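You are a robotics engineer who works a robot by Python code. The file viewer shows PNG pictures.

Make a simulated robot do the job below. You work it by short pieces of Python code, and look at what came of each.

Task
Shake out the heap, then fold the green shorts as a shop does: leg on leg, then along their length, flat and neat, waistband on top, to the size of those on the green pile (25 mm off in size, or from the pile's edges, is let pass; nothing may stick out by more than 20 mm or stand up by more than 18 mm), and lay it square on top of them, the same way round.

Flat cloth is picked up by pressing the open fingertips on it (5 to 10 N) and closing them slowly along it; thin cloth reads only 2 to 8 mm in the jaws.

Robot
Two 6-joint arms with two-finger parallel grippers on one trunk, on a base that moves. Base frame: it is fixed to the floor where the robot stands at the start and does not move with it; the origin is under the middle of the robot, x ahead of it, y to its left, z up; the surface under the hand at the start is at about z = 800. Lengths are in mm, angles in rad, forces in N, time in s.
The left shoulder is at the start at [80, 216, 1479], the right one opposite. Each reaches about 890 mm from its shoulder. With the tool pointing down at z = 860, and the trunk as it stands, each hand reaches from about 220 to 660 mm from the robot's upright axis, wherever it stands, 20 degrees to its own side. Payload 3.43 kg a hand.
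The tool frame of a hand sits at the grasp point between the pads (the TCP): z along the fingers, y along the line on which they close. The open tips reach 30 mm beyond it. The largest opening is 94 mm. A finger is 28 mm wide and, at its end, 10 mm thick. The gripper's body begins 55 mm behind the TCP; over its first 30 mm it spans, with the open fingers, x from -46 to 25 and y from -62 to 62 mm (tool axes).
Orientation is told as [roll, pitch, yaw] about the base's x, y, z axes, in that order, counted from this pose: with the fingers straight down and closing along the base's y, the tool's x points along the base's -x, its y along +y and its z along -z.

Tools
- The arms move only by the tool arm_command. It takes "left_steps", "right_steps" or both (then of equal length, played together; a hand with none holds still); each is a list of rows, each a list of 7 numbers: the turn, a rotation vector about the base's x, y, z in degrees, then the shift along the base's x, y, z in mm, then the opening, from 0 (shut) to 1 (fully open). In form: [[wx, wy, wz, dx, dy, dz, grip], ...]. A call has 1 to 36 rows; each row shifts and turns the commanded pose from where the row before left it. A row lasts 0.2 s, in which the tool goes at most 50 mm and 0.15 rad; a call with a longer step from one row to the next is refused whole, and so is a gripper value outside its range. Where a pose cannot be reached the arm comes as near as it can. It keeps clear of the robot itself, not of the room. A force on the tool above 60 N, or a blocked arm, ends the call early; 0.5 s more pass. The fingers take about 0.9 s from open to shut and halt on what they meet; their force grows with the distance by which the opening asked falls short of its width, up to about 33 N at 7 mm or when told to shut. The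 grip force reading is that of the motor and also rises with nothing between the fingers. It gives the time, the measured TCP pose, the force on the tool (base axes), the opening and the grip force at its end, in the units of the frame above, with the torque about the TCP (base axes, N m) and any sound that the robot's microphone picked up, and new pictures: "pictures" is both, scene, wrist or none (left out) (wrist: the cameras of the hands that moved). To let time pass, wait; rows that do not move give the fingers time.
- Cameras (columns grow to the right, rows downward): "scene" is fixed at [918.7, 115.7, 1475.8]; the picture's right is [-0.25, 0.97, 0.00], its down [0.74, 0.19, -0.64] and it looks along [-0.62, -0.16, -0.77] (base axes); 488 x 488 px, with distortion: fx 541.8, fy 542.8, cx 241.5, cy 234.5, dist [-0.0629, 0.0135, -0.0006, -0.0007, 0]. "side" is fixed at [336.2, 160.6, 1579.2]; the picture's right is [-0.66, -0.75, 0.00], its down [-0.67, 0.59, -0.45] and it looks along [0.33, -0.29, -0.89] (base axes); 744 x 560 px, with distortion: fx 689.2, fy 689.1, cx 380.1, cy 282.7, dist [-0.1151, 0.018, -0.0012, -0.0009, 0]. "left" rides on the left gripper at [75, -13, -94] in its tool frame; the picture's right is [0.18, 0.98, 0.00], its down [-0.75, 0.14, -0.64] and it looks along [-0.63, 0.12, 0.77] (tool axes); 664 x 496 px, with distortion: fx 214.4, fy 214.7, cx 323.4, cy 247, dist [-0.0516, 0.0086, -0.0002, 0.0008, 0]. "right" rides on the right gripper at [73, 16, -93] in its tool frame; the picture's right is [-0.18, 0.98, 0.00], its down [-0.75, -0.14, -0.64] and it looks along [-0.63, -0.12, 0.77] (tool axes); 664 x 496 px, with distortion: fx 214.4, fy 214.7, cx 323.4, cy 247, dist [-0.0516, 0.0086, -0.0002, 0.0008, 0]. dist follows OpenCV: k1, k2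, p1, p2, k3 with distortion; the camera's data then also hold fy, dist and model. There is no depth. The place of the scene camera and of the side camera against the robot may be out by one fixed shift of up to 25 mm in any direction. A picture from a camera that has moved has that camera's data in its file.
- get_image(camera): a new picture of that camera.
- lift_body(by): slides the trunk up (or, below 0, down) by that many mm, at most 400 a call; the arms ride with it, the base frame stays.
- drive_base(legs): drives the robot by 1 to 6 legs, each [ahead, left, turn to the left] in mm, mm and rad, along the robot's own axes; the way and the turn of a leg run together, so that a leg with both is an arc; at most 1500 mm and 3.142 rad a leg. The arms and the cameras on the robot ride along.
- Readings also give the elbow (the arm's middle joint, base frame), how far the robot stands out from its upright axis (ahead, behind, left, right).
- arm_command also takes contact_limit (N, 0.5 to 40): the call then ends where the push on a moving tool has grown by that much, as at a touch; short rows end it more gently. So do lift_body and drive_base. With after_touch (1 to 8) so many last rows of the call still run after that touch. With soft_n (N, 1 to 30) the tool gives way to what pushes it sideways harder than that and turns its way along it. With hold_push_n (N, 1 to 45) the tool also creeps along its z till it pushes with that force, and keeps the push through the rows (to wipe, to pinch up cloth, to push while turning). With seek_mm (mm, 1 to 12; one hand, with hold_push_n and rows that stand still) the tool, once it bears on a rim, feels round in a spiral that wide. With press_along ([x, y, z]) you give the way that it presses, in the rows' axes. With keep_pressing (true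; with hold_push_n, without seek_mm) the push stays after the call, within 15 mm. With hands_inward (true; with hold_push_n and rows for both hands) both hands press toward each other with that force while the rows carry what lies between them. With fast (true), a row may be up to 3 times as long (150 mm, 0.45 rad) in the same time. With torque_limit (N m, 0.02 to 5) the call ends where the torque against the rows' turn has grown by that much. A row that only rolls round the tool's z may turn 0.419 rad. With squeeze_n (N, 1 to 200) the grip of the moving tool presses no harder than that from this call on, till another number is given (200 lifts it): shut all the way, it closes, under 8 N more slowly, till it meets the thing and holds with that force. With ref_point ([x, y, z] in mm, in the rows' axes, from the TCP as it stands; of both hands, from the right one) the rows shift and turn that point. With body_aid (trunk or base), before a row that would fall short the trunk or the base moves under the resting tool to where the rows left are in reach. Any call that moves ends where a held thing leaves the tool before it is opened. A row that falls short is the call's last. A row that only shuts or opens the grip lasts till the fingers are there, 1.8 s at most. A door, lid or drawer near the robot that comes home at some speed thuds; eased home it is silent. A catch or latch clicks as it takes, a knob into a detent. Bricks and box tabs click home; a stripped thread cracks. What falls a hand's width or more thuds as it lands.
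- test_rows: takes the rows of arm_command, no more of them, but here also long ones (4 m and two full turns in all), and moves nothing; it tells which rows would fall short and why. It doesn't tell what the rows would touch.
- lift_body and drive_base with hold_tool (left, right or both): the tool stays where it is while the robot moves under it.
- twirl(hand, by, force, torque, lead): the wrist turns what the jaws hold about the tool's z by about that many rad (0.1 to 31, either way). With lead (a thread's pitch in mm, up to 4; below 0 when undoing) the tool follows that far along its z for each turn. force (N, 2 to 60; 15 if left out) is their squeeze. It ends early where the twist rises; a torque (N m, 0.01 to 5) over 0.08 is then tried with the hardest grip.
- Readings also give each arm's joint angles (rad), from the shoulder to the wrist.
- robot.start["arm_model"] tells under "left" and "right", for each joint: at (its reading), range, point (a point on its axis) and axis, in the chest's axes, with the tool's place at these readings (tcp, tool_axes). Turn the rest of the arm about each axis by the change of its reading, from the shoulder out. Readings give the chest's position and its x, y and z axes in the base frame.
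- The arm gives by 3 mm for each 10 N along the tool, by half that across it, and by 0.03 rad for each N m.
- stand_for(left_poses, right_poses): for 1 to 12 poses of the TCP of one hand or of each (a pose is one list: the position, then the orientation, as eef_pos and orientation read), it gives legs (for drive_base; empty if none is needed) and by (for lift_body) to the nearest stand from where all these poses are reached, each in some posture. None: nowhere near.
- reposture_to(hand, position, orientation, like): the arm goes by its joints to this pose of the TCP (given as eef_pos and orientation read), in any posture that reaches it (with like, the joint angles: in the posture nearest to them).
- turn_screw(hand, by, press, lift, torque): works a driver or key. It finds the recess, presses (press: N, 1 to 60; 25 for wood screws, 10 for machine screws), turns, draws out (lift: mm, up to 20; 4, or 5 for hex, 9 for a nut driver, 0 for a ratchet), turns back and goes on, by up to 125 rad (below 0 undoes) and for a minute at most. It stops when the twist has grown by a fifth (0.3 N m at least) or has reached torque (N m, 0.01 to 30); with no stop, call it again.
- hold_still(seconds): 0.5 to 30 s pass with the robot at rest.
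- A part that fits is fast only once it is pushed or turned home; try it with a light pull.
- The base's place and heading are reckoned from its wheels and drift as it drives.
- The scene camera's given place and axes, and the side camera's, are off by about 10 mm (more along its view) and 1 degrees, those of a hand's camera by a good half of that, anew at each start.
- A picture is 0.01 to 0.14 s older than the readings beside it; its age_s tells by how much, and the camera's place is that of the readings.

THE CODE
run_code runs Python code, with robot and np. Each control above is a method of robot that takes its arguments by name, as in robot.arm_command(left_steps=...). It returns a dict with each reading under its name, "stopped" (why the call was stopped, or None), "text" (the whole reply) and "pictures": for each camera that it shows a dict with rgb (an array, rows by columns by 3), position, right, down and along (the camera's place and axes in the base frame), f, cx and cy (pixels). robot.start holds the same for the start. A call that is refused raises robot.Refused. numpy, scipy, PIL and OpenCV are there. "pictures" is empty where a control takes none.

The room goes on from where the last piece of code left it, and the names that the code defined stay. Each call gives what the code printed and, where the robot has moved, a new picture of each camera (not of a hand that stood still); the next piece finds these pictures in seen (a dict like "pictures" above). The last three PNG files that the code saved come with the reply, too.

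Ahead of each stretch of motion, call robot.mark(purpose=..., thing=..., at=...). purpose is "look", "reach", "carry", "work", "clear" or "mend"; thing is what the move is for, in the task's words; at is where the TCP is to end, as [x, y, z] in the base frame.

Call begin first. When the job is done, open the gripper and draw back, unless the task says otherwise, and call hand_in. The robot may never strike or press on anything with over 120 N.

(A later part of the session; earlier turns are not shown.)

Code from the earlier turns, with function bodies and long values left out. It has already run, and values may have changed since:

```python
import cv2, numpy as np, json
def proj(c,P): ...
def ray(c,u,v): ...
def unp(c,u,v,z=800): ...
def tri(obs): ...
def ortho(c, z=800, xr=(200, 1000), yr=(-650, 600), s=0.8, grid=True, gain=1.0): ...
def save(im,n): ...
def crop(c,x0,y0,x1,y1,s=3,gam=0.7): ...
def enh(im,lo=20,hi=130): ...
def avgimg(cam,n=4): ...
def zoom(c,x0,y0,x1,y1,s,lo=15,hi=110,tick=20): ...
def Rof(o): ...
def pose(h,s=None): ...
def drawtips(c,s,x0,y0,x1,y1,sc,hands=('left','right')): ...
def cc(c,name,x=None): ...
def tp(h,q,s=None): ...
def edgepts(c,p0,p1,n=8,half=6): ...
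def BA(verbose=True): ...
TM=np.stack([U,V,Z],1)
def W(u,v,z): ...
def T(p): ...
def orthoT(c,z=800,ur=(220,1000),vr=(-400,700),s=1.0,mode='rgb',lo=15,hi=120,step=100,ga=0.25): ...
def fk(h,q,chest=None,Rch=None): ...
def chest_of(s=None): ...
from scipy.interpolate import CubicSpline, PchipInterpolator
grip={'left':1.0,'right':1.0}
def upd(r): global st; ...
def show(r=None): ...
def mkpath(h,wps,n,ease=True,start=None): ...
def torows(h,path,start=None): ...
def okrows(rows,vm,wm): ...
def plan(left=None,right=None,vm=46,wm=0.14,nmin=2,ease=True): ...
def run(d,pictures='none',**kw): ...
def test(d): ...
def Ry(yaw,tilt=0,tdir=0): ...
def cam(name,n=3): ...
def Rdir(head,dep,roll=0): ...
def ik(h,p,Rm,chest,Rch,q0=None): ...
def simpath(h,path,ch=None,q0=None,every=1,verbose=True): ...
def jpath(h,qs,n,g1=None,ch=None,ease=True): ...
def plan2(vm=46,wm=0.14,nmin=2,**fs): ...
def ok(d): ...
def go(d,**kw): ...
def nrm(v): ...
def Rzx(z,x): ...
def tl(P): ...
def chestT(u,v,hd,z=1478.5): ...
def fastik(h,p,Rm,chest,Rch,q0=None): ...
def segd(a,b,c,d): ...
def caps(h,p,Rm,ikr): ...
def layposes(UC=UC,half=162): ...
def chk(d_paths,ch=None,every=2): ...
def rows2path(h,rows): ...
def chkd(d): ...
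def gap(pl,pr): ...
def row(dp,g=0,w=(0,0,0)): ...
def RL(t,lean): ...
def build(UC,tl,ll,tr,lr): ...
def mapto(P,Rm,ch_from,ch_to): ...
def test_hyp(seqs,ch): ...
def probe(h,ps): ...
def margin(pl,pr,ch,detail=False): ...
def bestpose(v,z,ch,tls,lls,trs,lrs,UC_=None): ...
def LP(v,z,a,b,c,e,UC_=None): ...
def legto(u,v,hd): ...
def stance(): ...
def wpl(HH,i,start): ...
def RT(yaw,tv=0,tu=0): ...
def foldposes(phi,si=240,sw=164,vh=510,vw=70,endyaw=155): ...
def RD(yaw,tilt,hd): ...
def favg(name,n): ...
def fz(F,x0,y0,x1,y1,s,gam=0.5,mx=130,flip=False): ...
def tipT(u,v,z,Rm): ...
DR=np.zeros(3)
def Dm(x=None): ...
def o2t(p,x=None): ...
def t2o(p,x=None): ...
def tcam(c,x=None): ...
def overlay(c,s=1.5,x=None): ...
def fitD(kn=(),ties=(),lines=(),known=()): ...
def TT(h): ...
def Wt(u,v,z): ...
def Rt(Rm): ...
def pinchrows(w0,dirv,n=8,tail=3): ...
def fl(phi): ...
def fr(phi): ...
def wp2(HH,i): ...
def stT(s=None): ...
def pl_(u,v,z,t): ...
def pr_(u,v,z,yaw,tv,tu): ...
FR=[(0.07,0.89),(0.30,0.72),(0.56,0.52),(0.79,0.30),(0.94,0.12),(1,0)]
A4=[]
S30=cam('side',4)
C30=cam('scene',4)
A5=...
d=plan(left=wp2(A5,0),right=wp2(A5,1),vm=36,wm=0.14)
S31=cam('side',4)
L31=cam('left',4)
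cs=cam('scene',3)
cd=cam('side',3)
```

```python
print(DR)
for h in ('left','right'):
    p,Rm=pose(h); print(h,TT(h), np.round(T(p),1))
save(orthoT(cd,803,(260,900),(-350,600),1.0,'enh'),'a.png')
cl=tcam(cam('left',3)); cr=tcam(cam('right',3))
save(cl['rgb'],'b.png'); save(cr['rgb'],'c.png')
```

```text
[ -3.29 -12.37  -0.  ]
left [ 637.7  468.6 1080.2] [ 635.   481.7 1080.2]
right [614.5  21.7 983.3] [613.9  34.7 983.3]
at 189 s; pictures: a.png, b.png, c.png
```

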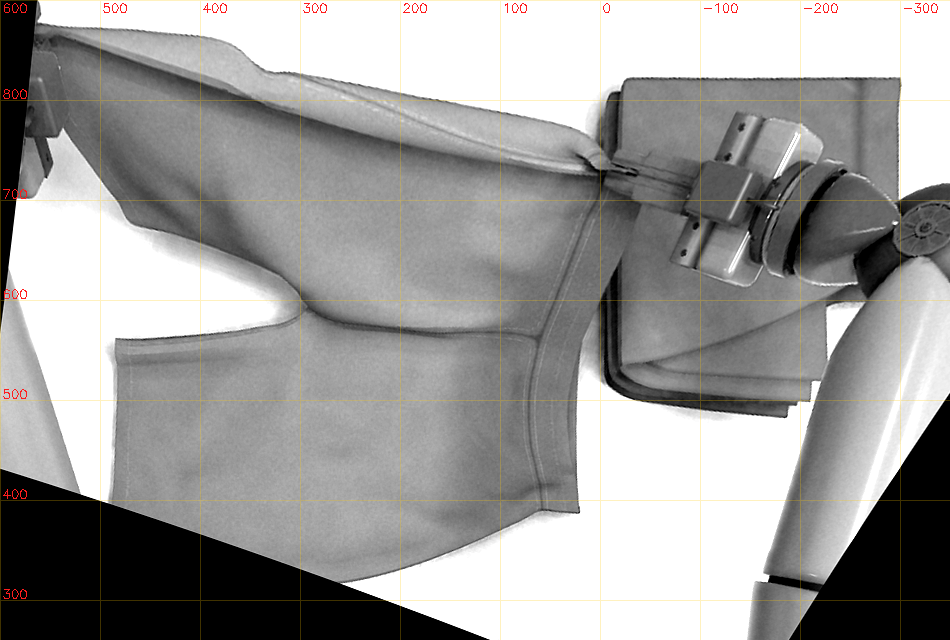

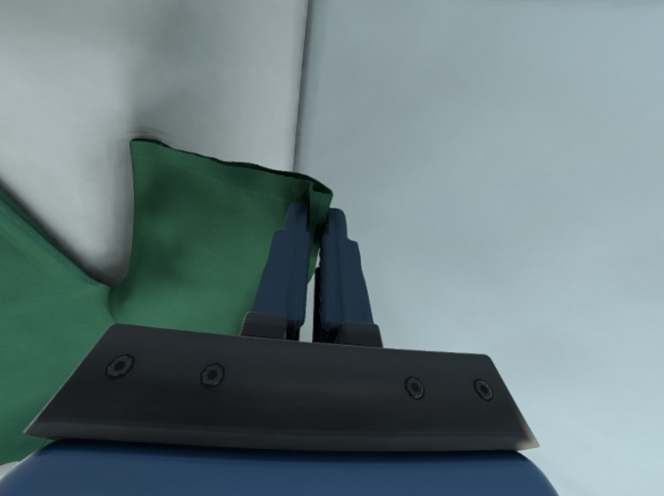

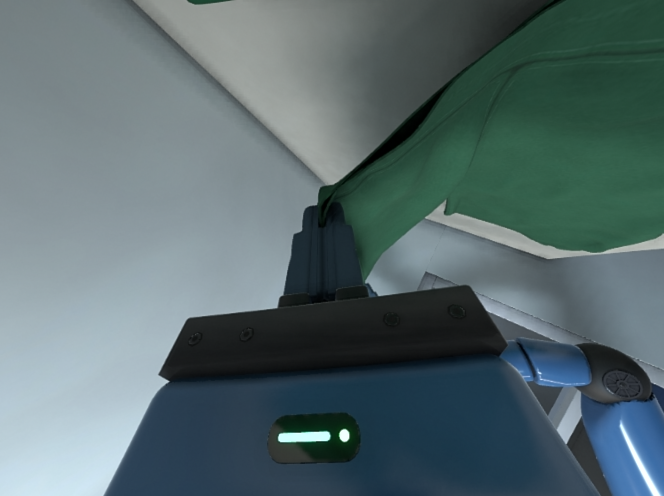

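```python
fr=[(0.0,1.0),(0.085,.90),(0.31,.735),(0.57,.53),(0.80,.31),(0.945,.125),(1,0)]
def HHf(uL=313,vL=466,tL=24,uR=409,vR=41):
    HH=[]
    tl=[52,50,44,37,30,tL+1,tL]
    for k,(a,b) in enumerate(fr):
        s=k/(len(fr)-1)
        L=pl_(587+(uL-587)*a,470+(vL-470)*a,826+246*b,tl[k])
        Rr=pr_(575+(uR-575)*a,40+(vR-40)*a,826+146*b,*(np.array([70,40,46])*(1-w_[k])+np.array([153,33,8])*w_[k]))
        HH.append((L,Rr))
    return HH
w_=[0.2,0.3,0.48,0.66,0.84,0.96,1]
HH=HHf()
for L,Rr in HH:
    print(np.linalg.norm((L[0]+30*L[1][:,2])-(Rr[0]+30*Rr[1][:,2])).round(), margin(L,Rr,chest_of(),True))
d=plan(left=wp2(HH,0),right=wp2(HH,1),vm=36,wm=0.12); chkd(d); ok(d)
```

```text
442.0 (np.float64(78.62047621366389), {'leftj5': 86, 'lefttab': 91, 'leftwall': 79, 'rightj5': 106})
439.0 (np.float64(79.01803509511319), {'leftj5': 84, 'lefttab': 79, 'leftwall': 79, 'rightj5': 97})
435.0 (np.float64(61.16383792216209), {'leftj3': 61, 'lefttab': 61, 'leftwall': 80, 'rightj5': 77})
433.0 (np.float64(40.474718056574034), {'leftj3': 40, 'lefttab': 49, 'leftcol0': 60, 'rightj5': 60})
434.0 (np.float64(20.01930034072123), {'leftj3': 34, 'lefttab': 48, 'leftcol0': 20, 'rightj5': 46})
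435.0 (np.float64(0.2845507064093056), {'leftj3': 40, 'leftcol0': 0})
436.0 (np.float64(-7.954728124684465), {'leftcol0': -8})
worst (np.float64(-7.954728124684436), 21, {'leftcol0': -8})
22 rows: every row is in reach
at 189 s; pictures: scene, side
```

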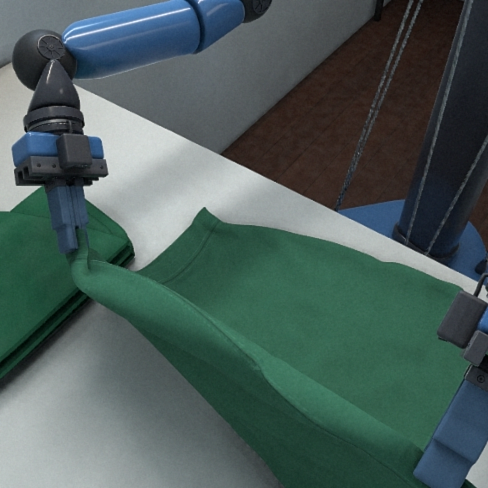

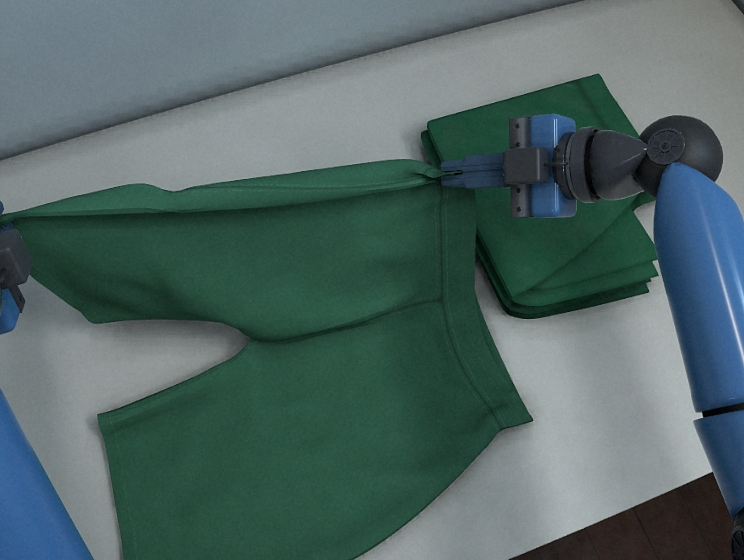

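```python
def HHf(uL=313,tL=21,uR=409,vR=40,D=(442,441,440,440,440,439,438)):
    HH=[]
    tl=[52,50,44,37,29,tL+1,tL]
    for k,(a,b) in enumerate(fr):
        pr3=np.array([575+(uR-575)*a,40+(vR-40)*a,826+146*b]); ul=587+(uL-587)*a; zl=826+246*b
        vl=pr3[1]+np.sqrt(D[k]**2-(ul-pr3[0])**2-(zl-pr3[2])**2)
        print(k,round(ul),round(vl),round(zl),pr3.round())
        HH.append((pl_(ul,vl,zl,tl[k]),pr_(*pr3,*(np.array([70,40,46])*(1-w_[k])+np.array([153,33,8])*w_[k]))))
    return HH
HH=HHf()
H1=HH[:4]
ts=[0.25,0.4,0.7,1.0]
d=plan(left=[(t,x[0][0],x[0][1]) for t,x in zip(ts,H1)],right=[(t,x[1][0],x[1][1]) for t,x in zip(ts,H1)],vm=30,wm=0.11); chkd(d)
robot.mark(purpose='work',thing='green shorts: fold leg on leg',at=[float(x) for x in HH[-1][0][0]])
r=go(d)
cd=cam('side',3); cs=cam('scene',3); cl=tcam(cam('left',3)); cr=tcam(cam('right',3))
save(orthoT(cd,812,(260,800),(-150,600),1.3,'enh'),'a.png'); save(orthoT(cs,812,(260,800),(-150,600),1.3,'enh'),'b.png')
```

```text
0 587 470 1072 [575.  40. 972.]
1 564 472 1047 [561.  40. 957.]
2 502 473 1007 [524.  40. 933.]
3 431 474 956 [480.  40. 903.]
4 368 473 902 [442.  40. 871.]
5 328 469 857 [418.  40. 844.]
6 313 467 826 [409  40 826]
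worst (np.float64(40.95176451327036), 10, {'leftj3': 41, 'lefttab': 49, 'leftwall': 75, 'leftcol0': 61, 'rightj5': 60})
11 rows: every row is in reach
left W [555.5 308.6 980.9] T [408.9 486.5 980.9] o [ 0.66  0.   -1.93] F [0.1, -1.4, 0.7] w 9.9 gf 29.8 q [ 0.34 -0.01  0.    2.34  0.09 -1.68 -1.68]
right W [ 450.9 -135.2  926.3] T [469.5  34.5 926.3] o [-0.67 -0.24  2.02] F [8.3, 0.2, 1.7] w 3.1 gf 33.3 q [ 0.02  0.45  0.    1.48  0.69 -1.68 -2.34]
base [-26.4, 273.0, -0.551] chest [-24.7, 272.8, 1314.4] t 191.2
at 192 s; pictures: scene, right, left, side, a.png, b.png
```

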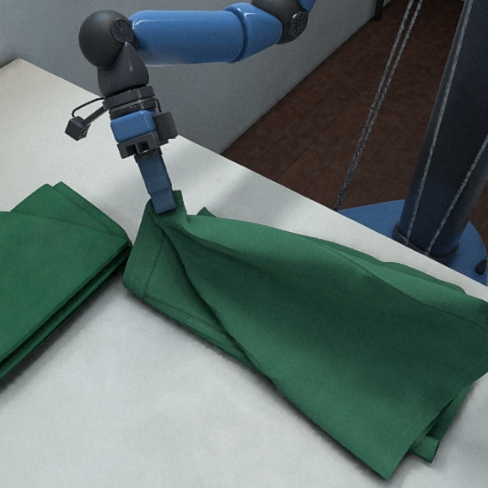

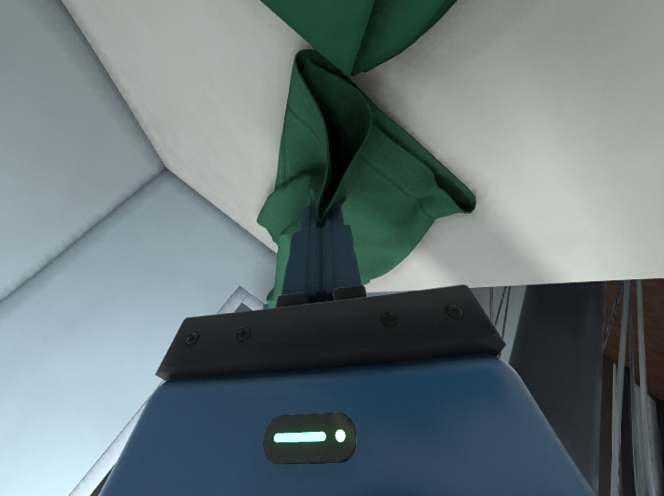

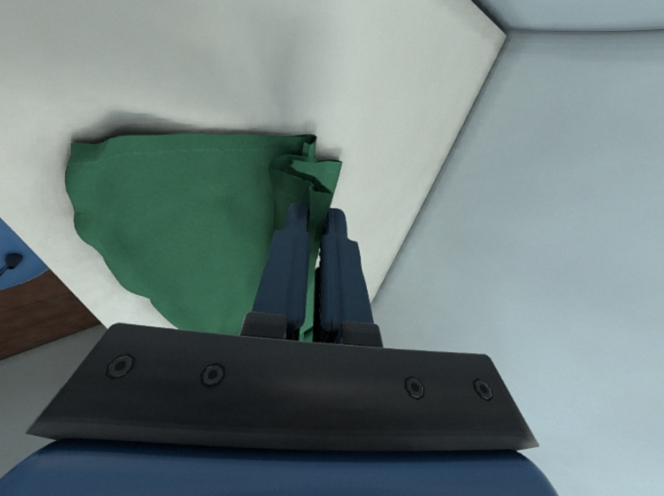

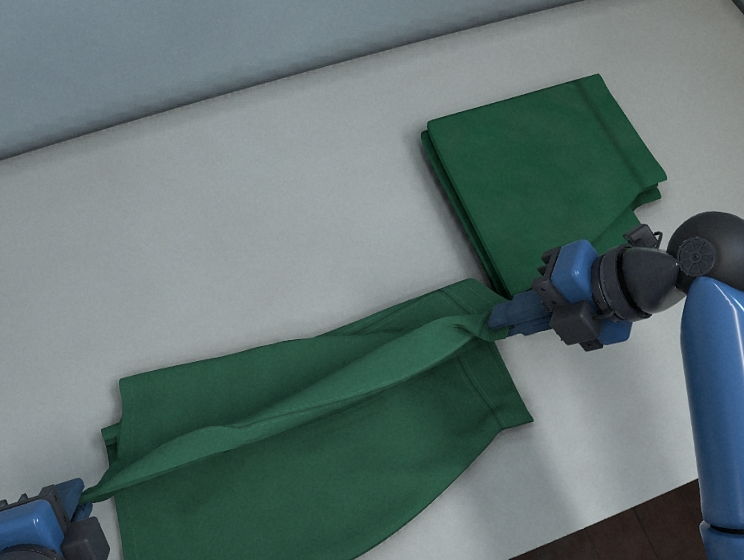

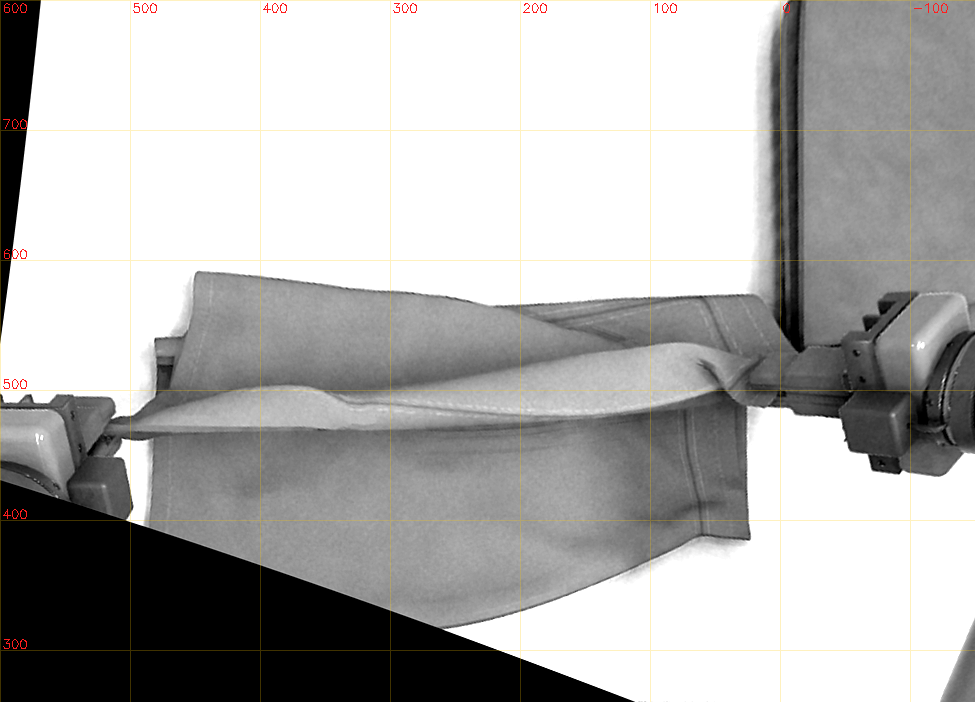

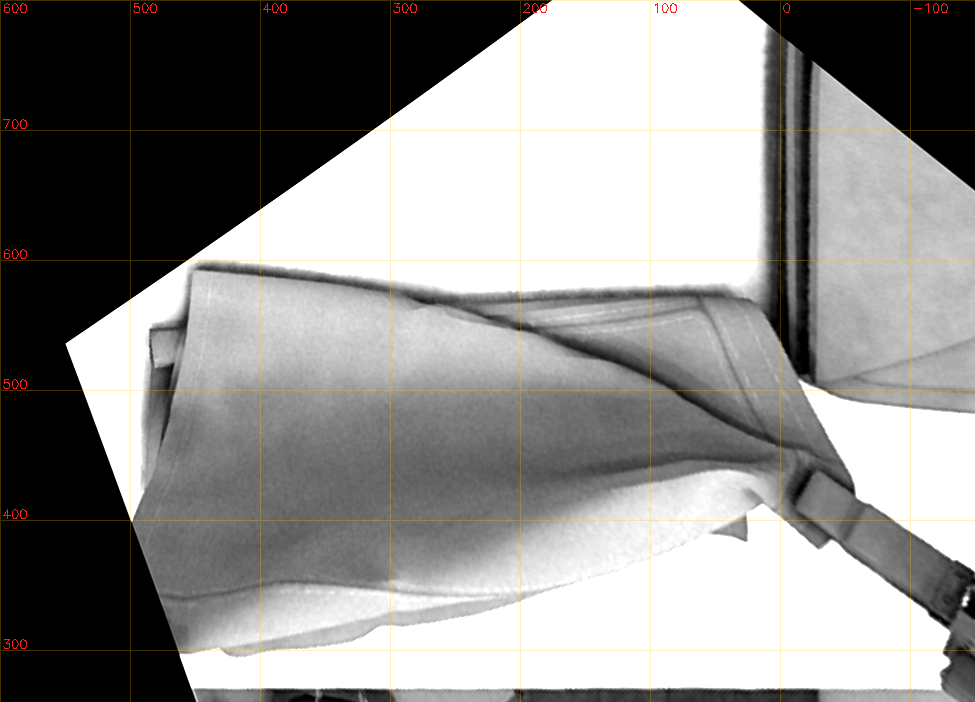

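```python
import time
P0=(pl_(662,470,1064,57),pr_(630,40,968,70,40,46))
Hb=[(pl_(500,472,1020,44),pr_(524,40,940,110,37,28)),(pl_(587,470,1068,52),pr_(578,40,970,87,39,38)),P0]
ts=[0.33,0.7,1.0]
d=plan(left=[(t,x[0][0],x[0][1]) for t,x in zip(ts,Hb)],right=[(t,x[1][0],x[1][1]) for t,x in zip(ts,Hb)],vm=36,wm=0.13); chkd(d)
robot.mark(purpose='mend',thing='green shorts: open the pleat in the leg fold',at=[float(x) for x in P0[0][0]])
r=go(d)
cd=cam('side',3); cs=cam('scene',3); cl=tcam(cam('left',3)); cr=tcam(cam('right',3))
save(orthoT(cd,805,(260,800),(-150,600),1.3,'enh'),'a.png')
```

```text
worst (np.float64(41.55449835989414), 0, {'leftj3': 42, 'lefttab': 50, 'leftwall': 75, 'leftcol0': 69, 'rightj5': 62})
10 rows: every row is in reach
left W [ 766.1  225.1 1078.9] T [ 635.4  483.6 1078.9] o [ 0.99 -0.   -1.93] F [-4.3, 1.0, -0.7] w 9.6 gf 30.1 q [ 0.27  0.49  0.    1.8   0.07 -1.3  -1.63]
right W [ 585.3 -187.2  983. ] T [613.6  33.9 983. ] o [-0.78 -0.73  1.49] F [7.3, 0.4, 2.6] w 3.1 gf 32.5 q [ 0.01  0.76  0.    0.98  0.9  -1.25 -1.82]
base [-26.4, 273.0, -0.551] chest [-23.8, 272.6, 1314.4] t 193.9
at 196 s; pictures: scene, right, left, side, a.png
```

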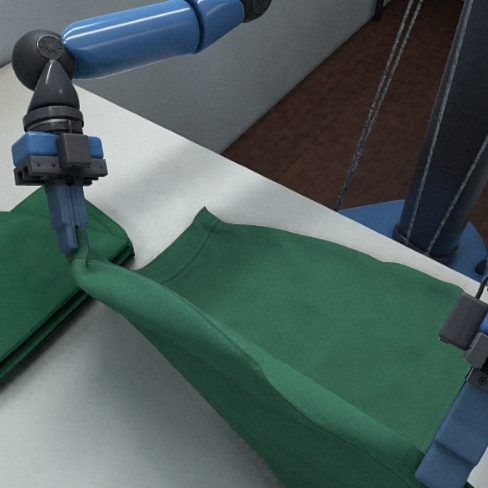

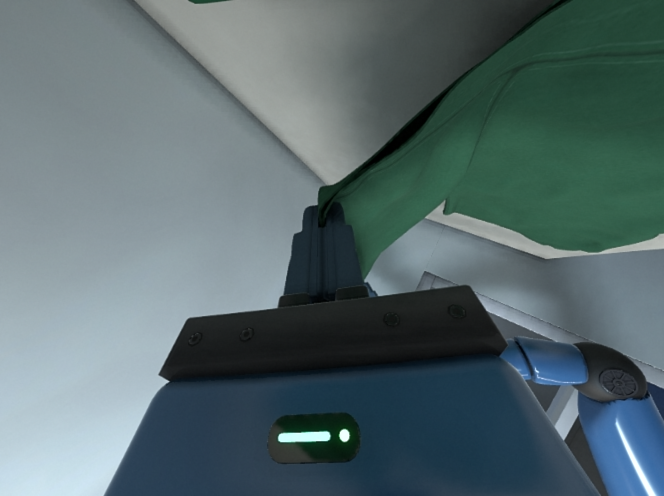

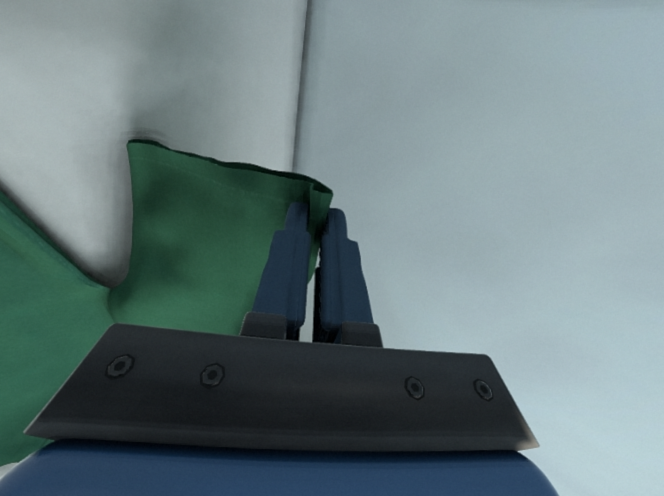

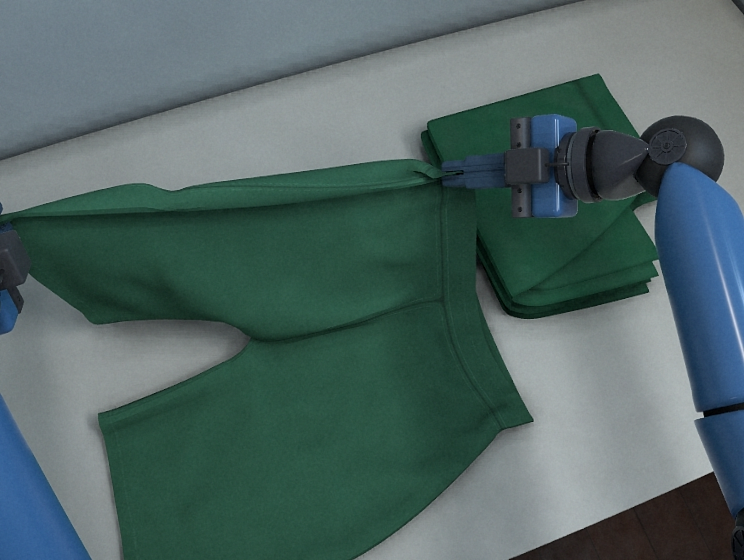

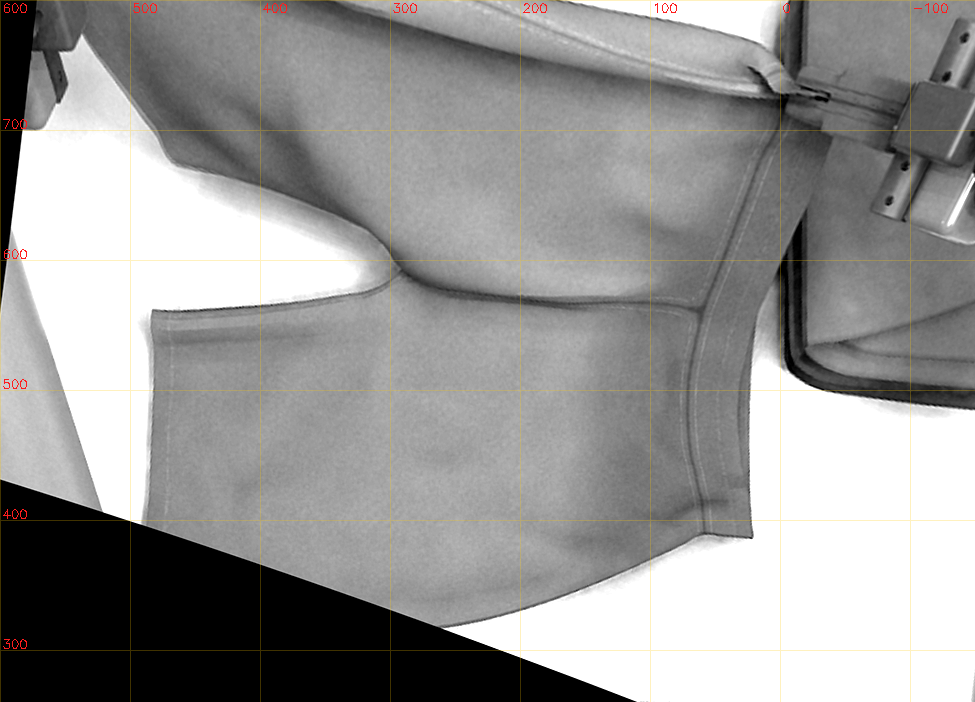

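```python
import scipy.sparse as sp
from scipy.spatial import cKDTree
def a_out(s): return np.interp(s,[0,40,80,130,180,230,268,300,350,466],[184,184,203,228,245,261,273,282,286,284])
def a_in(s): return np.interp(s,[0,268,285,310,360,466],[0,0,7,13,21,33])
class Cloth:
    def __init__(S,nc=19,c=14.,shear=0.25,th=5.):
        ss=np.concatenate([np.linspace(0,268,20),np.linspace(268,466,15)[1:]]); S.ss=ss; S.nc=nc
        idx={}; P=[]
        for sg in(-1,1):
            for i,s in enumerate(ss):
                for j in range(nc):
                    if j==0 and s<=268 and sg==1: idx[sg,i,j]=idx[-1,i,0]; continue
                    idx[sg,i,j]=len(P); P.append((sg*(a_in(s)+(a_out(s)-a_in(s))*j/(nc-1)),s))
        S.idx=idx; S.uv=np.array(P); E={}; Tr=[]
        for sg in(-1,1):
            for i in range(len(ss)-1):
                for j in range(nc-1):
                    a,b,c_,d=idx[sg,i,j],idx[sg,i,j+1],idx[sg,i+1,j+1],idx[sg,i+1,j]
                    for e in((a,b),(b,c_),(c_,d),(d,a)): E[tuple(sorted(e))]=1
                    for e in((a,c_),(b,d)): E[tuple(sorted(e))]=shear
                    t=[(a,b,c_),(a,c_,d)] if (i+j)%2 else [(a,b,d),(b,c_,d)]
                    Tr+=[x if sg==1 else x[::-1] for x in t]
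        S.Tr=np.array(Tr); S.E=np.array(list(E)); S.ke=np.array(list(E.values())); n=len(P); S.n=n
        S.L0=np.linalg.norm(S.uv[S.E[:,0]]-S.uv[S.E[:,1]],axis=1); m=len(S.E)
        S.D=sp.csr_matrix((np.r_[np.ones(m),-np.ones(m)],(np.r_[np.arange(m),np.arange(m)],np.r_[S.E[:,0],S.E[:,1]])),(m,n)); S.DT=S.D.T.tocsr()
        q=S.uv[S.Tr]; e1=q[:,1]-q[:,0]; e2=q[:,2]-q[:,0]; A=0.5*abs(e1[:,0]*e2[:,1]-e1[:,1]*e2[:,0])
        S.m=np.bincount(S.Tr.ravel(),np.repeat(A/3,3),n); S.w=S.m.copy(); S.m=np.maximum(S.m,130)
        S.VT=sp.csr_matrix((np.ones(S.Tr.size),(S.Tr.ravel(),np.repeat(np.arange(len(Tr)),3))),(n,len(Tr)))
        ed={}
        for k,t in enumerate(Tr):
            for i in range(3): ed.setdefault(tuple(sorted((t[i],t[(i+1)%3]))),[]).append((t[(i+2)%3],k))
        def cot(a,b): return (a@b)/abs(a[0]*b[1]-a[1]*b[0])
        I=[];J=[];Vv=[]; g=9810.
        for (i0,i1),l in ed.items():
            if len(l)<2: continue
            (i2,k1),(i3,k2)=l; x=S.uv; e0=x[i1]-x[i0]
            c01,c02,c03,c04=cot(e0,x[i2]-x[i0]),cot(e0,x[i3]-x[i0]),cot(-e0,x[i2]-x[i1]),cot(-e0,x[i3]-x[i1])
            K=np.array([c03+c04,c01+c02,-c01-c03,-c02-c04]); ii=[i0,i1,i2,i3]
            f=3. if max(x[ii,1])<43 else 1.
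            Q=f*np.outer(K,K)/(A[k1]+A[k2])
            for a in range(4):
                for b in range(4): I.append(ii[a]);J.append(ii[b]);Vv.append(Q[a,b])
        S.K=sp.csr_matrix((Vv,(I,J)),(n,n))*(g*c**3); S.th=th; S.ks=g*300/0.02
        S.x=np.zeros((n,3)); S.v=np.zeros((n,3)); S.pins=[]; S.floor=lambda x:np.full(len(x),800.); S.mu=0.6; S.muc=0.5
    def near(S,a,s,r=16): 
        d=np.linalg.norm(S.uv-(a,s),axis=1); return np.where(d<=max(r,d.min()))[0]
    def normals(S):
        q=S.x[S.Tr]; N=S.VT@np.cross(q[:,1]-q[:,0],q[:,2]-q[:,0]); return N/(np.linalg.norm(N,axis=1)[:,None]+1e-9)
    def run(S,Tend,drive=None,dt=4e-4,damp=5.):
        g=9810.; x=S.x; v=S.v; m=S.m[:,None]; kc=g*150/0.5; ns=int(Tend/dt)
        for it in range(ns):
            if it%12==0:
                pr=cKDTree(x).query_pairs(12+S.th,output_type='ndarray'); pr=pr[np.linalg.norm(S.uv[pr[:,0]]-S.uv[pr[:,1]],axis=1)>22]
                N=S.normals(); i,j=pr.T; nn=N[i]+N[j]*np.sign((N[i]*N[j]).sum(1)+1e-9)[:,None]; nn/=np.linalg.norm(nn,axis=1)[:,None]+1e-9
                dx=x[i]-x[j]; dn=(dx*nn).sum(1); nn*=np.sign(dn+1e-9)[:,None]; dn=abs(dn); tt=np.sqrt(np.maximum((dx*dx).sum(1)-dn*dn,0))
                wq=np.clip(1-tt/13,0,1); kp=(wq>0)&(dn<S.th+4); i,j,nn,wq=i[kp],j[kp],nn[kp],wq[kp]; k=len(i)
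                C=sp.csr_matrix((np.r_[np.ones(k),-np.ones(k)],(np.r_[np.arange(k),np.arange(k)],np.r_[i,j])),(k,S.n)); CT=C.T.tocsr()
                fl=S.floor(x)+S.th/2
            d=S.D@x; L=np.sqrt((d*d).sum(1)); e=L-S.L0; dv=((S.D@v)*d).sum(1)/L
            F=-(S.DT@(d*((S.ks*S.ke*(np.where(e<0,0.3*e,e)+1.5e-4*dv))/L)[:,None]))-S.K@(x+2e-3*v)
            F[:,2]-=S.w*g
            if k:
                pen=np.maximum(S.th-((C@x)*nn).sum(1),0); rv=C@v; vn=(rv*nn).sum(1); Nf=np.maximum(kc*wq*(pen-1e-3*vn*(pen>0)),0); vt=rv-vn[:,None]*nn; sv=np.sqrt((vt*vt).sum(1))+1e-9
                F+=CT@(nn*Nf[:,None]-vt*(np.minimum(S.muc*Nf,0.12*wq*130*sv/dt)/sv)[:,None])
            v+=dt*F/m; v*=1-damp*dt
            pen=fl-(x[:,2]+dt*v[:,2]); c_=pen>0; dvn=np.minimum(pen[c_]/dt,np.maximum(-v[c_,2],0)+60); v[c_,2]+=dvn; sv=np.hypot(v[c_,0],v[c_,1])+1e-9; v[c_,:2]*=np.maximum(1-S.mu*dvn/sv,0)[:,None]
            if drive is not None:
                if it%5==0: tg=drive(min((it+5)/ns,1)); vel=[(ii,(p-x[ii])/(5*dt)) for ii,p in tg]
                for ii,vv in vel: v[ii]=vv
            x+=dt*v
    def draw(S,ur=(260,800),vr=(-50,600),s=0.8,view=None):
        im=np.full((int((ur[1]-ur[0])*s),int((vr[1]-vr[0])*s),3),235,np.uint8); q=S.x[S.Tr]; N=np.cross(q[:,1]-q[:,0],q[:,2]-q[:,0]); N/=np.linalg.norm(N,axis=1)[:,None]; N*=np.sign(N[:,2:3]+1e-9)
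        sh=0.35+0.65*np.clip(N@np.array([0.45,0.3,0.84]),0,1); sd=S.uv[S.Tr].mean(1)
        for k in np.argsort(q[:,:,2].mean(1)):
            col=np.array((70,200,110) if sd[k,0]>0 else (110,140,220))*sh[k]*(0.7 if sd[k,1]<42 else 1)
            cv2.fillConvexPoly(im,np.round(np.c_[(vr[1]-q[k,:,1])*s,(ur[1]-q[k,:,0])*s]).astype(np.int32),col.tolist())
        for u in range(-(-ur[0]//100)*100,ur[1],100): cv2.line(im,(0,int((ur[1]-u)*s)),(12,int((ur[1]-u)*s)),(255,0,0)); cv2.putText(im,str(u),(2,int((ur[1]-u)*s)-2),0,0.35,(255,0,0))
        for u in range(-(-vr[0]//100)*100,vr[1],100): cv2.line(im,(int((vr[1]-u)*s),0),(int((vr[1]-u)*s),12),(255,0,0)); cv2.putText(im,str(u),(int((vr[1]-u)*s)+2,10),0,0.35,(255,0,0))
        return im
CL=Cloth()
def place(CL):
    ax=np.array([0.05,0.99875]); la=np.array([ax[1],-ax[0]])
    CL.x[:,:2]=np.array([570,22])+CL.uv[:,:1]*la+CL.uv[:,1:]*ax; CL.x[:,2]=802.5; CL.v[:]=0
place(CL)
iL=CL.near(275,442,1); iR=CL.near(166,15,1); print(CL.n,CL.x[iL],CL.x[iR],np.linalg.norm(CL.x[iL]-CL.x[iR]))
def mkdrive(pins,paths):
    fs=[]
    for ii,ps in zip(pins,paths):
        ps=np.array([CL.x[ii].mean(0)]+list(ps),float); fs.append((ii,CL.x[ii]-CL.x[ii].mean(0),PchipInterpolator(np.linspace(0,1,len(ps)),ps)))
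    return lambda t:[(ii,o+f(0.45*t+0.55*(0.5-0.5*np.cos(np.pi*t)))) for ii,o,f in fs]
t0=time.time()
CL.run(1.5,mkdrive([iL,iR],[[(830,455,920),(750,463,1015),(662,470,1064)],[(715,33,880),(675,37,935),(630,40,968)]]))
CL.run(0.6,mkdrive([iL,iR],[[(662,470,1064)],[(630,40,968)]]))
print(time.time()-t0); X0=CL.x.copy()
def rep(CL):
    for nm,(a,s) in dict(crotch=(0,268),topinner=(33,466),lowinner=(-33,466),waistc=(0,0),lowout=(-284,466),topout=(284,466)).items(): print(nm,CL.x[CL.near(a,s,1)[0]].round(),end='; ')
    print()
rep(CL); save(CL.draw(),'a.png')
```

```text
1272 [[861.89 445.65 802.5 ]] [[734.06  27.91 802.5 ]] 436.86089986806905
2.6469688415527344
crotch [584. 291. 802.]; topinner [656. 480. 818.]; lowinner [560. 489. 802.]; waistc [568.  23. 814.]; lowout [310. 502. 802.]; topout [ 684.  491. 1058.];
at 196 s; pictures: a.png
```

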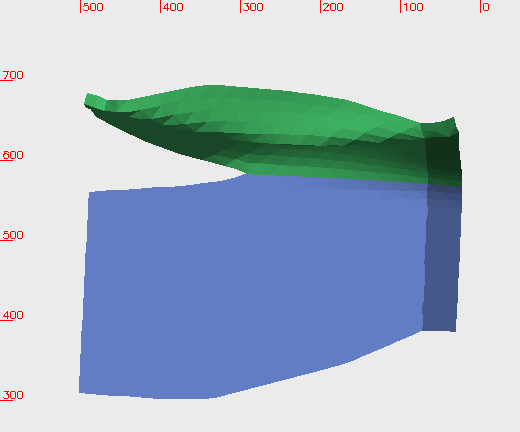

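```python
def trial(PL,PR,cut,T1=2.2,T2=1.5):
    CL.x[:]=X0; CL.v[:]=0
    CL.run(T1,mkdrive([iL,iR],[PL[:cut],PR[:cut]])); CL.run(0.5,mkdrive([iL,iR],[PL[cut-1:cut],PR[cut-1:cut]])); a=CL.draw(); rep(CL)
    CL.run(T2,mkdrive([iL,iR],[PL[cut:],PR[cut:]])); CL.run(0.5); rep(CL); print()
    return np.vstack([a,CL.draw()])
ims=[]
ims.append(trial([(587,470,1072),(564,472,1047),(502,473,1007),(431,474,956),(368,473,902),(313,467,826)],[(575,40,972),(561,40,957),(524,40,933),(480,40,903),(442,40,871),(409,40,826)],4))
ims.append(trial([(604,470,1025),(546,472,985),(488,473,946),(430,473,906),(371,471,866),(313,467,826)],[(593,40,944),(556,40,921),(519,40,897),(483,40,873),(446,40,850),(409,40,826)],4))
ims.append(trial([(635,466,1010),(580,470,950),(510,473,900),(440,473,868),(375,471,846),(313,467,826)],[(612,40,935),(577,40,898),(533,40,868),(489,40,850),(448,40,837),(409,40,826)],4))
save(np.hstack(ims),'a.png')
```

```text
crotch [584. 290. 802.]; topinner [564. 486. 807.]; lowinner [560. 489. 802.]; waistc [571.  23. 803.]; lowout [310. 502. 802.]; topout [446. 501. 953.]; 
crotch [582. 290. 808.]; topinner [551. 489. 807.]; lowinner [560. 489. 802.]; waistc [570.  22. 803.]; lowout [310. 502. 802.]; topout [303. 492. 818.]; 

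crotch [583. 289. 802.]; topinner [586. 482. 802.]; lowinner [560. 489. 802.]; waistc [571.  23. 802.]; lowout [310. 502. 802.]; topout [445. 501. 906.]; 
crotch [583. 290. 803.]; topinner [556. 489. 807.]; lowinner [560. 489. 802.]; waistc [570.  22. 803.]; lowout [310. 502. 802.]; topout [311. 495. 822.]; 

crotch [583. 290. 802.]; topinner [619. 483. 802.]; lowinner [560. 489. 802.]; waistc [570.  22. 802.]; lowout [310. 502. 802.]; topout [455. 500. 873.]; 
crotch [583. 290. 802.]; topinner [556. 489. 807.]; lowinner [560. 489. 802.]; waistc [569.  22. 803.]; lowout [310. 502. 802.]; topout [311. 495. 822.];
at 196 s; pictures: a.png
```

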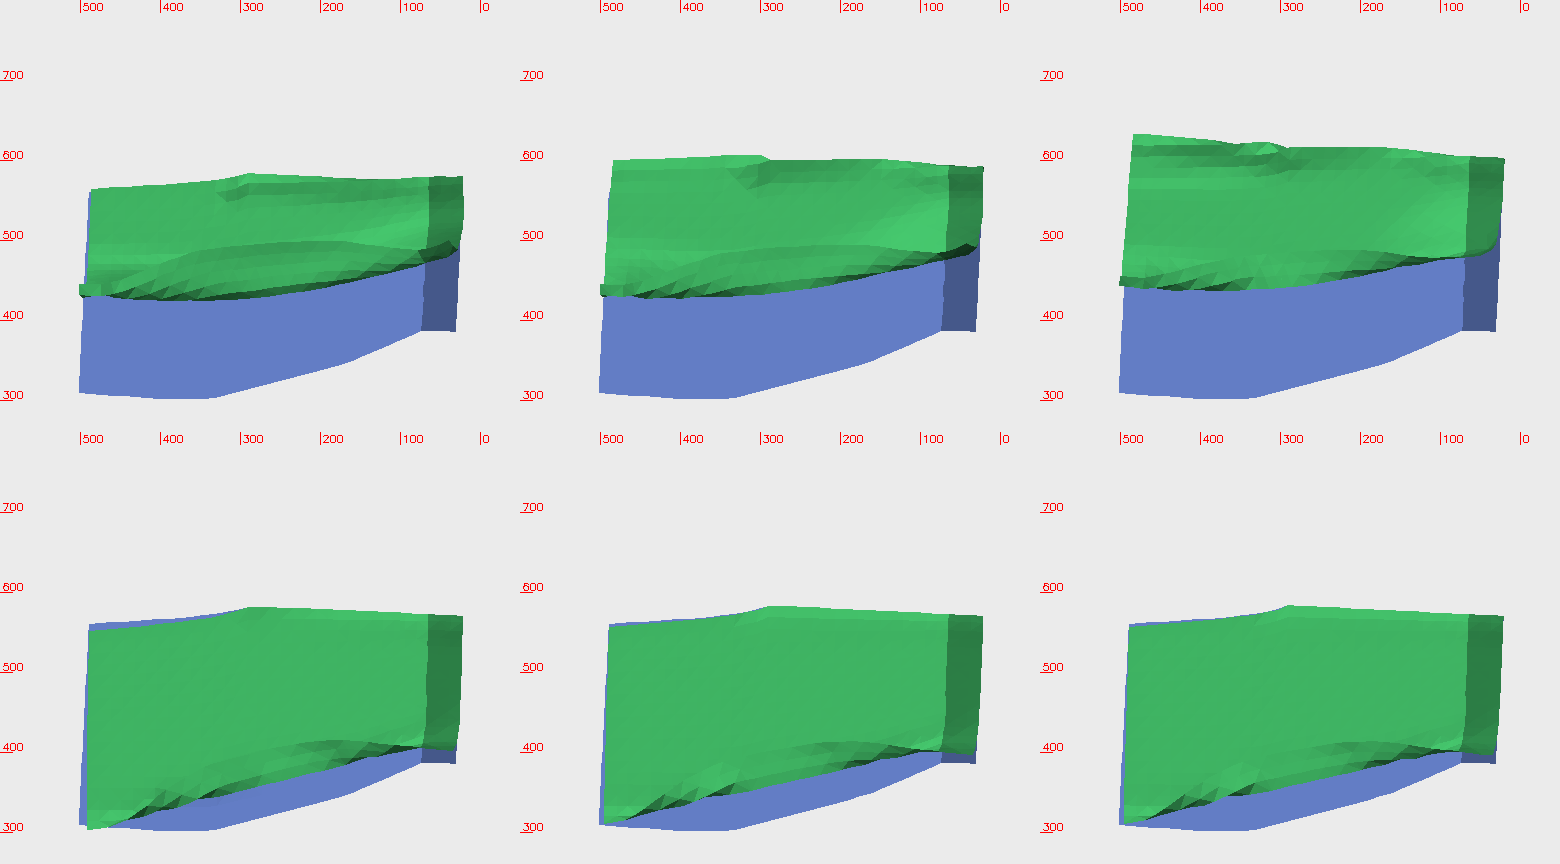

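```python
cd=cam('side',6); cs=cam('scene',6); cl=tcam(cam('left',6)); cr=tcam(cam('right',6))
save(zoom(cd,0,130,540,450,2.6,15,130),'a.png'); save(zoom(cl,0,110,380,400,3.5,15,130),'b.png'); save(zoom(cr,280,0,664,300,3.5,15,130),'c.png')
```

```text
at 196 s; pictures: a.png, b.png, c.png
```

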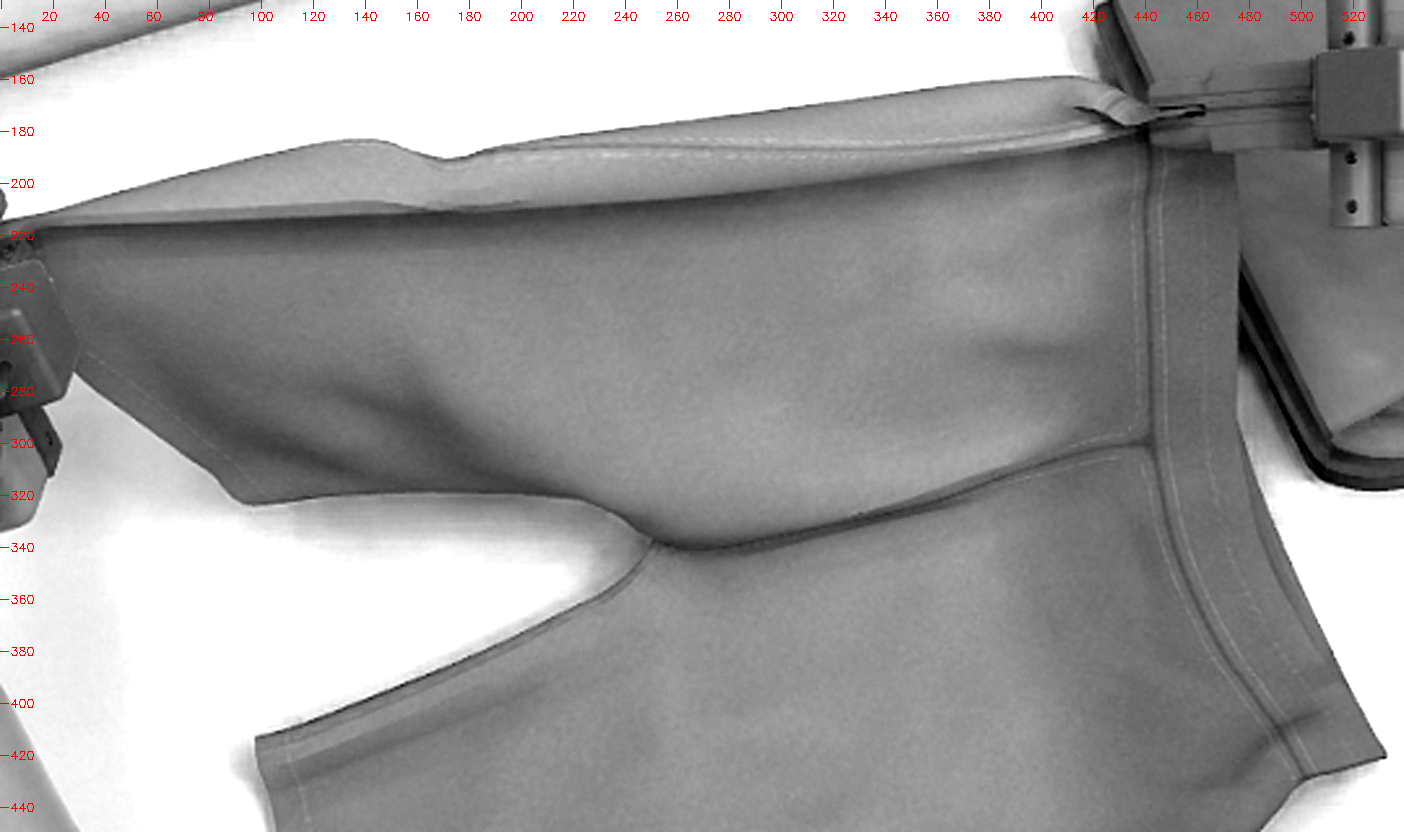

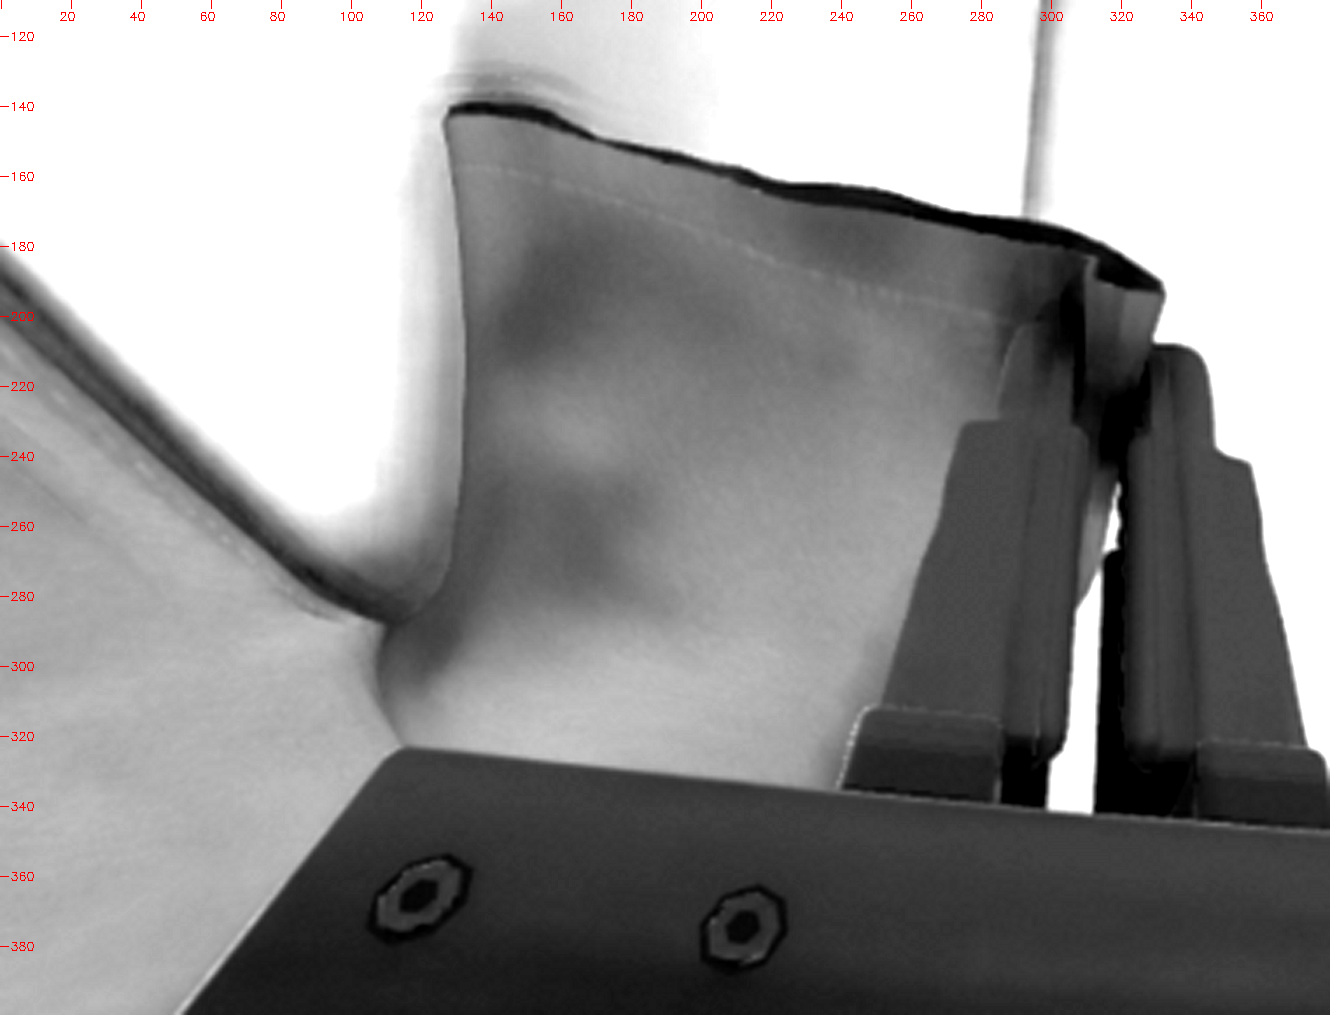

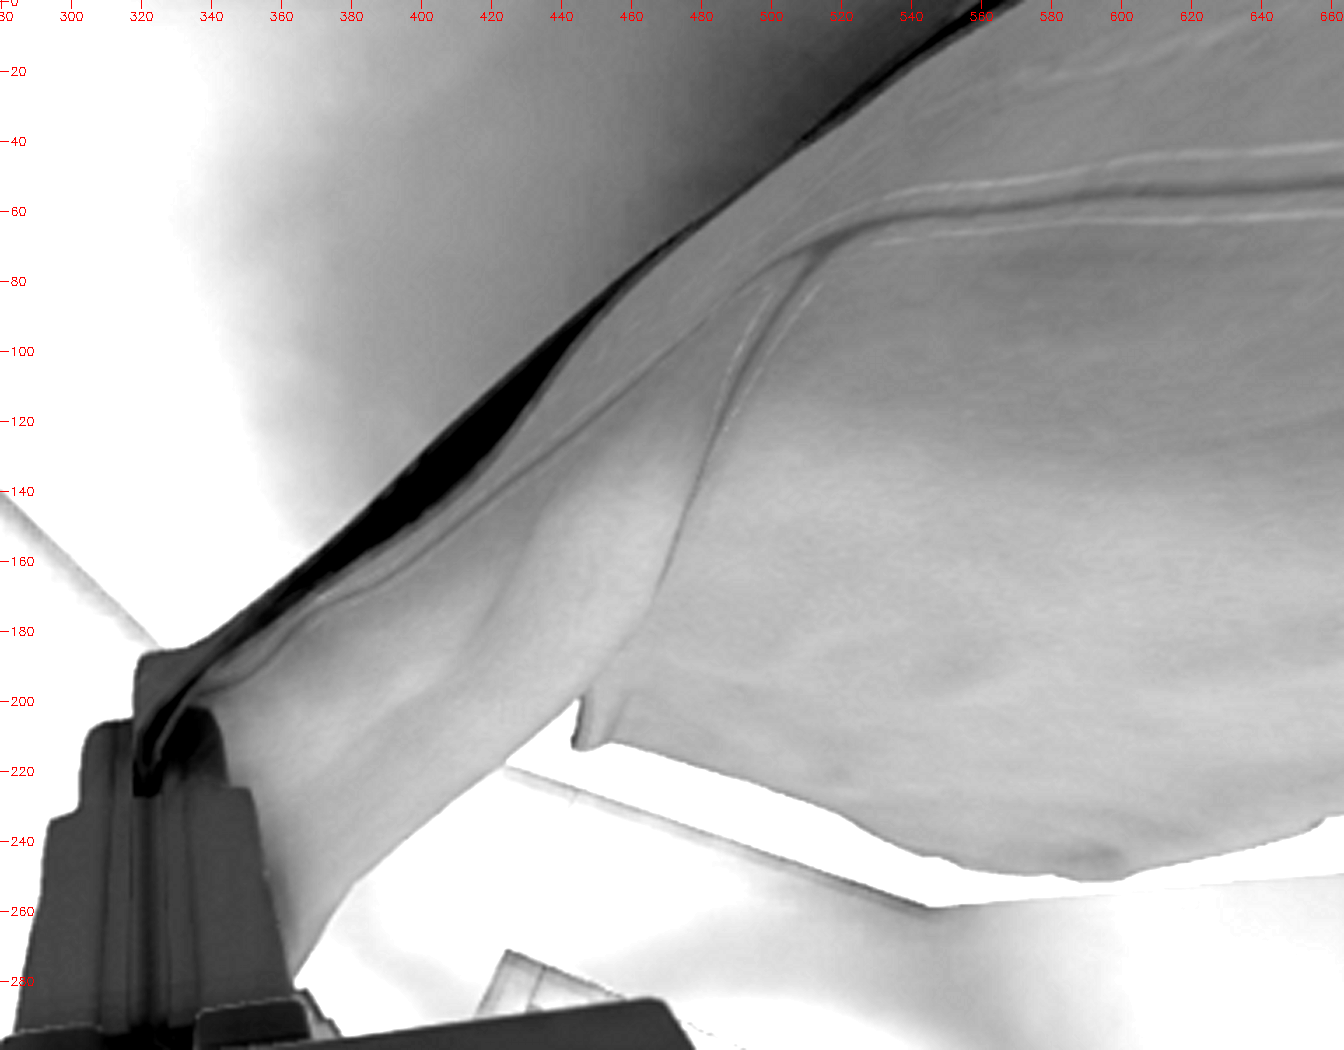

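```python
def tr(nm,obs): P,e=tri(obs); print(nm,T(P).round(),np.round(e,1)); return T(P)
ti=tr('top inner',[(cd,95,323),(cl,128,143)])
cro=tr('crotch',[(cd,250,338),(cl,110,288)])
li=tr('low inner',[(cd,98,413),(cr,443,213)])
ws=tr('waist seam',[(cd,442,300),(cr,515,69)])
print('hem tip left', T(unp(cl,332,192,1070)), T(cl['position']))
def ovl(c,X,idxs,col=(255,0,0),s=2):
    im=cv2.resize(((c['rgb']/255.)**0.7*255).astype(np.uint8),None,fx=s,fy=s,interpolation=cv2.INTER_CUBIC)
    for ii in idxs:
        uv=proj(c,X[ii]@TM.T); cv2.polylines(im,[np.round((uv+0.5)*s).astype(np.int32)],False,col,1)
    return im
def lines(CL):
    n=len(CL.ss); I=CL.idx; L=[]
    for sg in(-1,1):
        L+=[[I[sg,i,0] for i in range(n)],[I[sg,i,CL.nc-1] for i in range(n)],[I[sg,0,j] for j in range(CL.nc)],[I[sg,3,j] for j in range(CL.nc)],[I[sg,n-1,j] for j in range(CL.nc)]]
    return L
save(ovl(cd,X0,lines(CL)),'a.png'); save(ovl(cs,X0,lines(CL)),'b.png')
```

```text
top inner [658. 458. 835.] [0.5 0.5]
crotch [581. 291. 829.] [0. 0.]
low inner [555. 478. 819.] [1.2 1.2]
waist seam [556.  66. 824.] [2.9 2.9]
hem tip left [ 661.82  496.72 1070.  ] [ 568.69  544.47 1114.8 ]
at 196 s; pictures: a.png, b.png
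```

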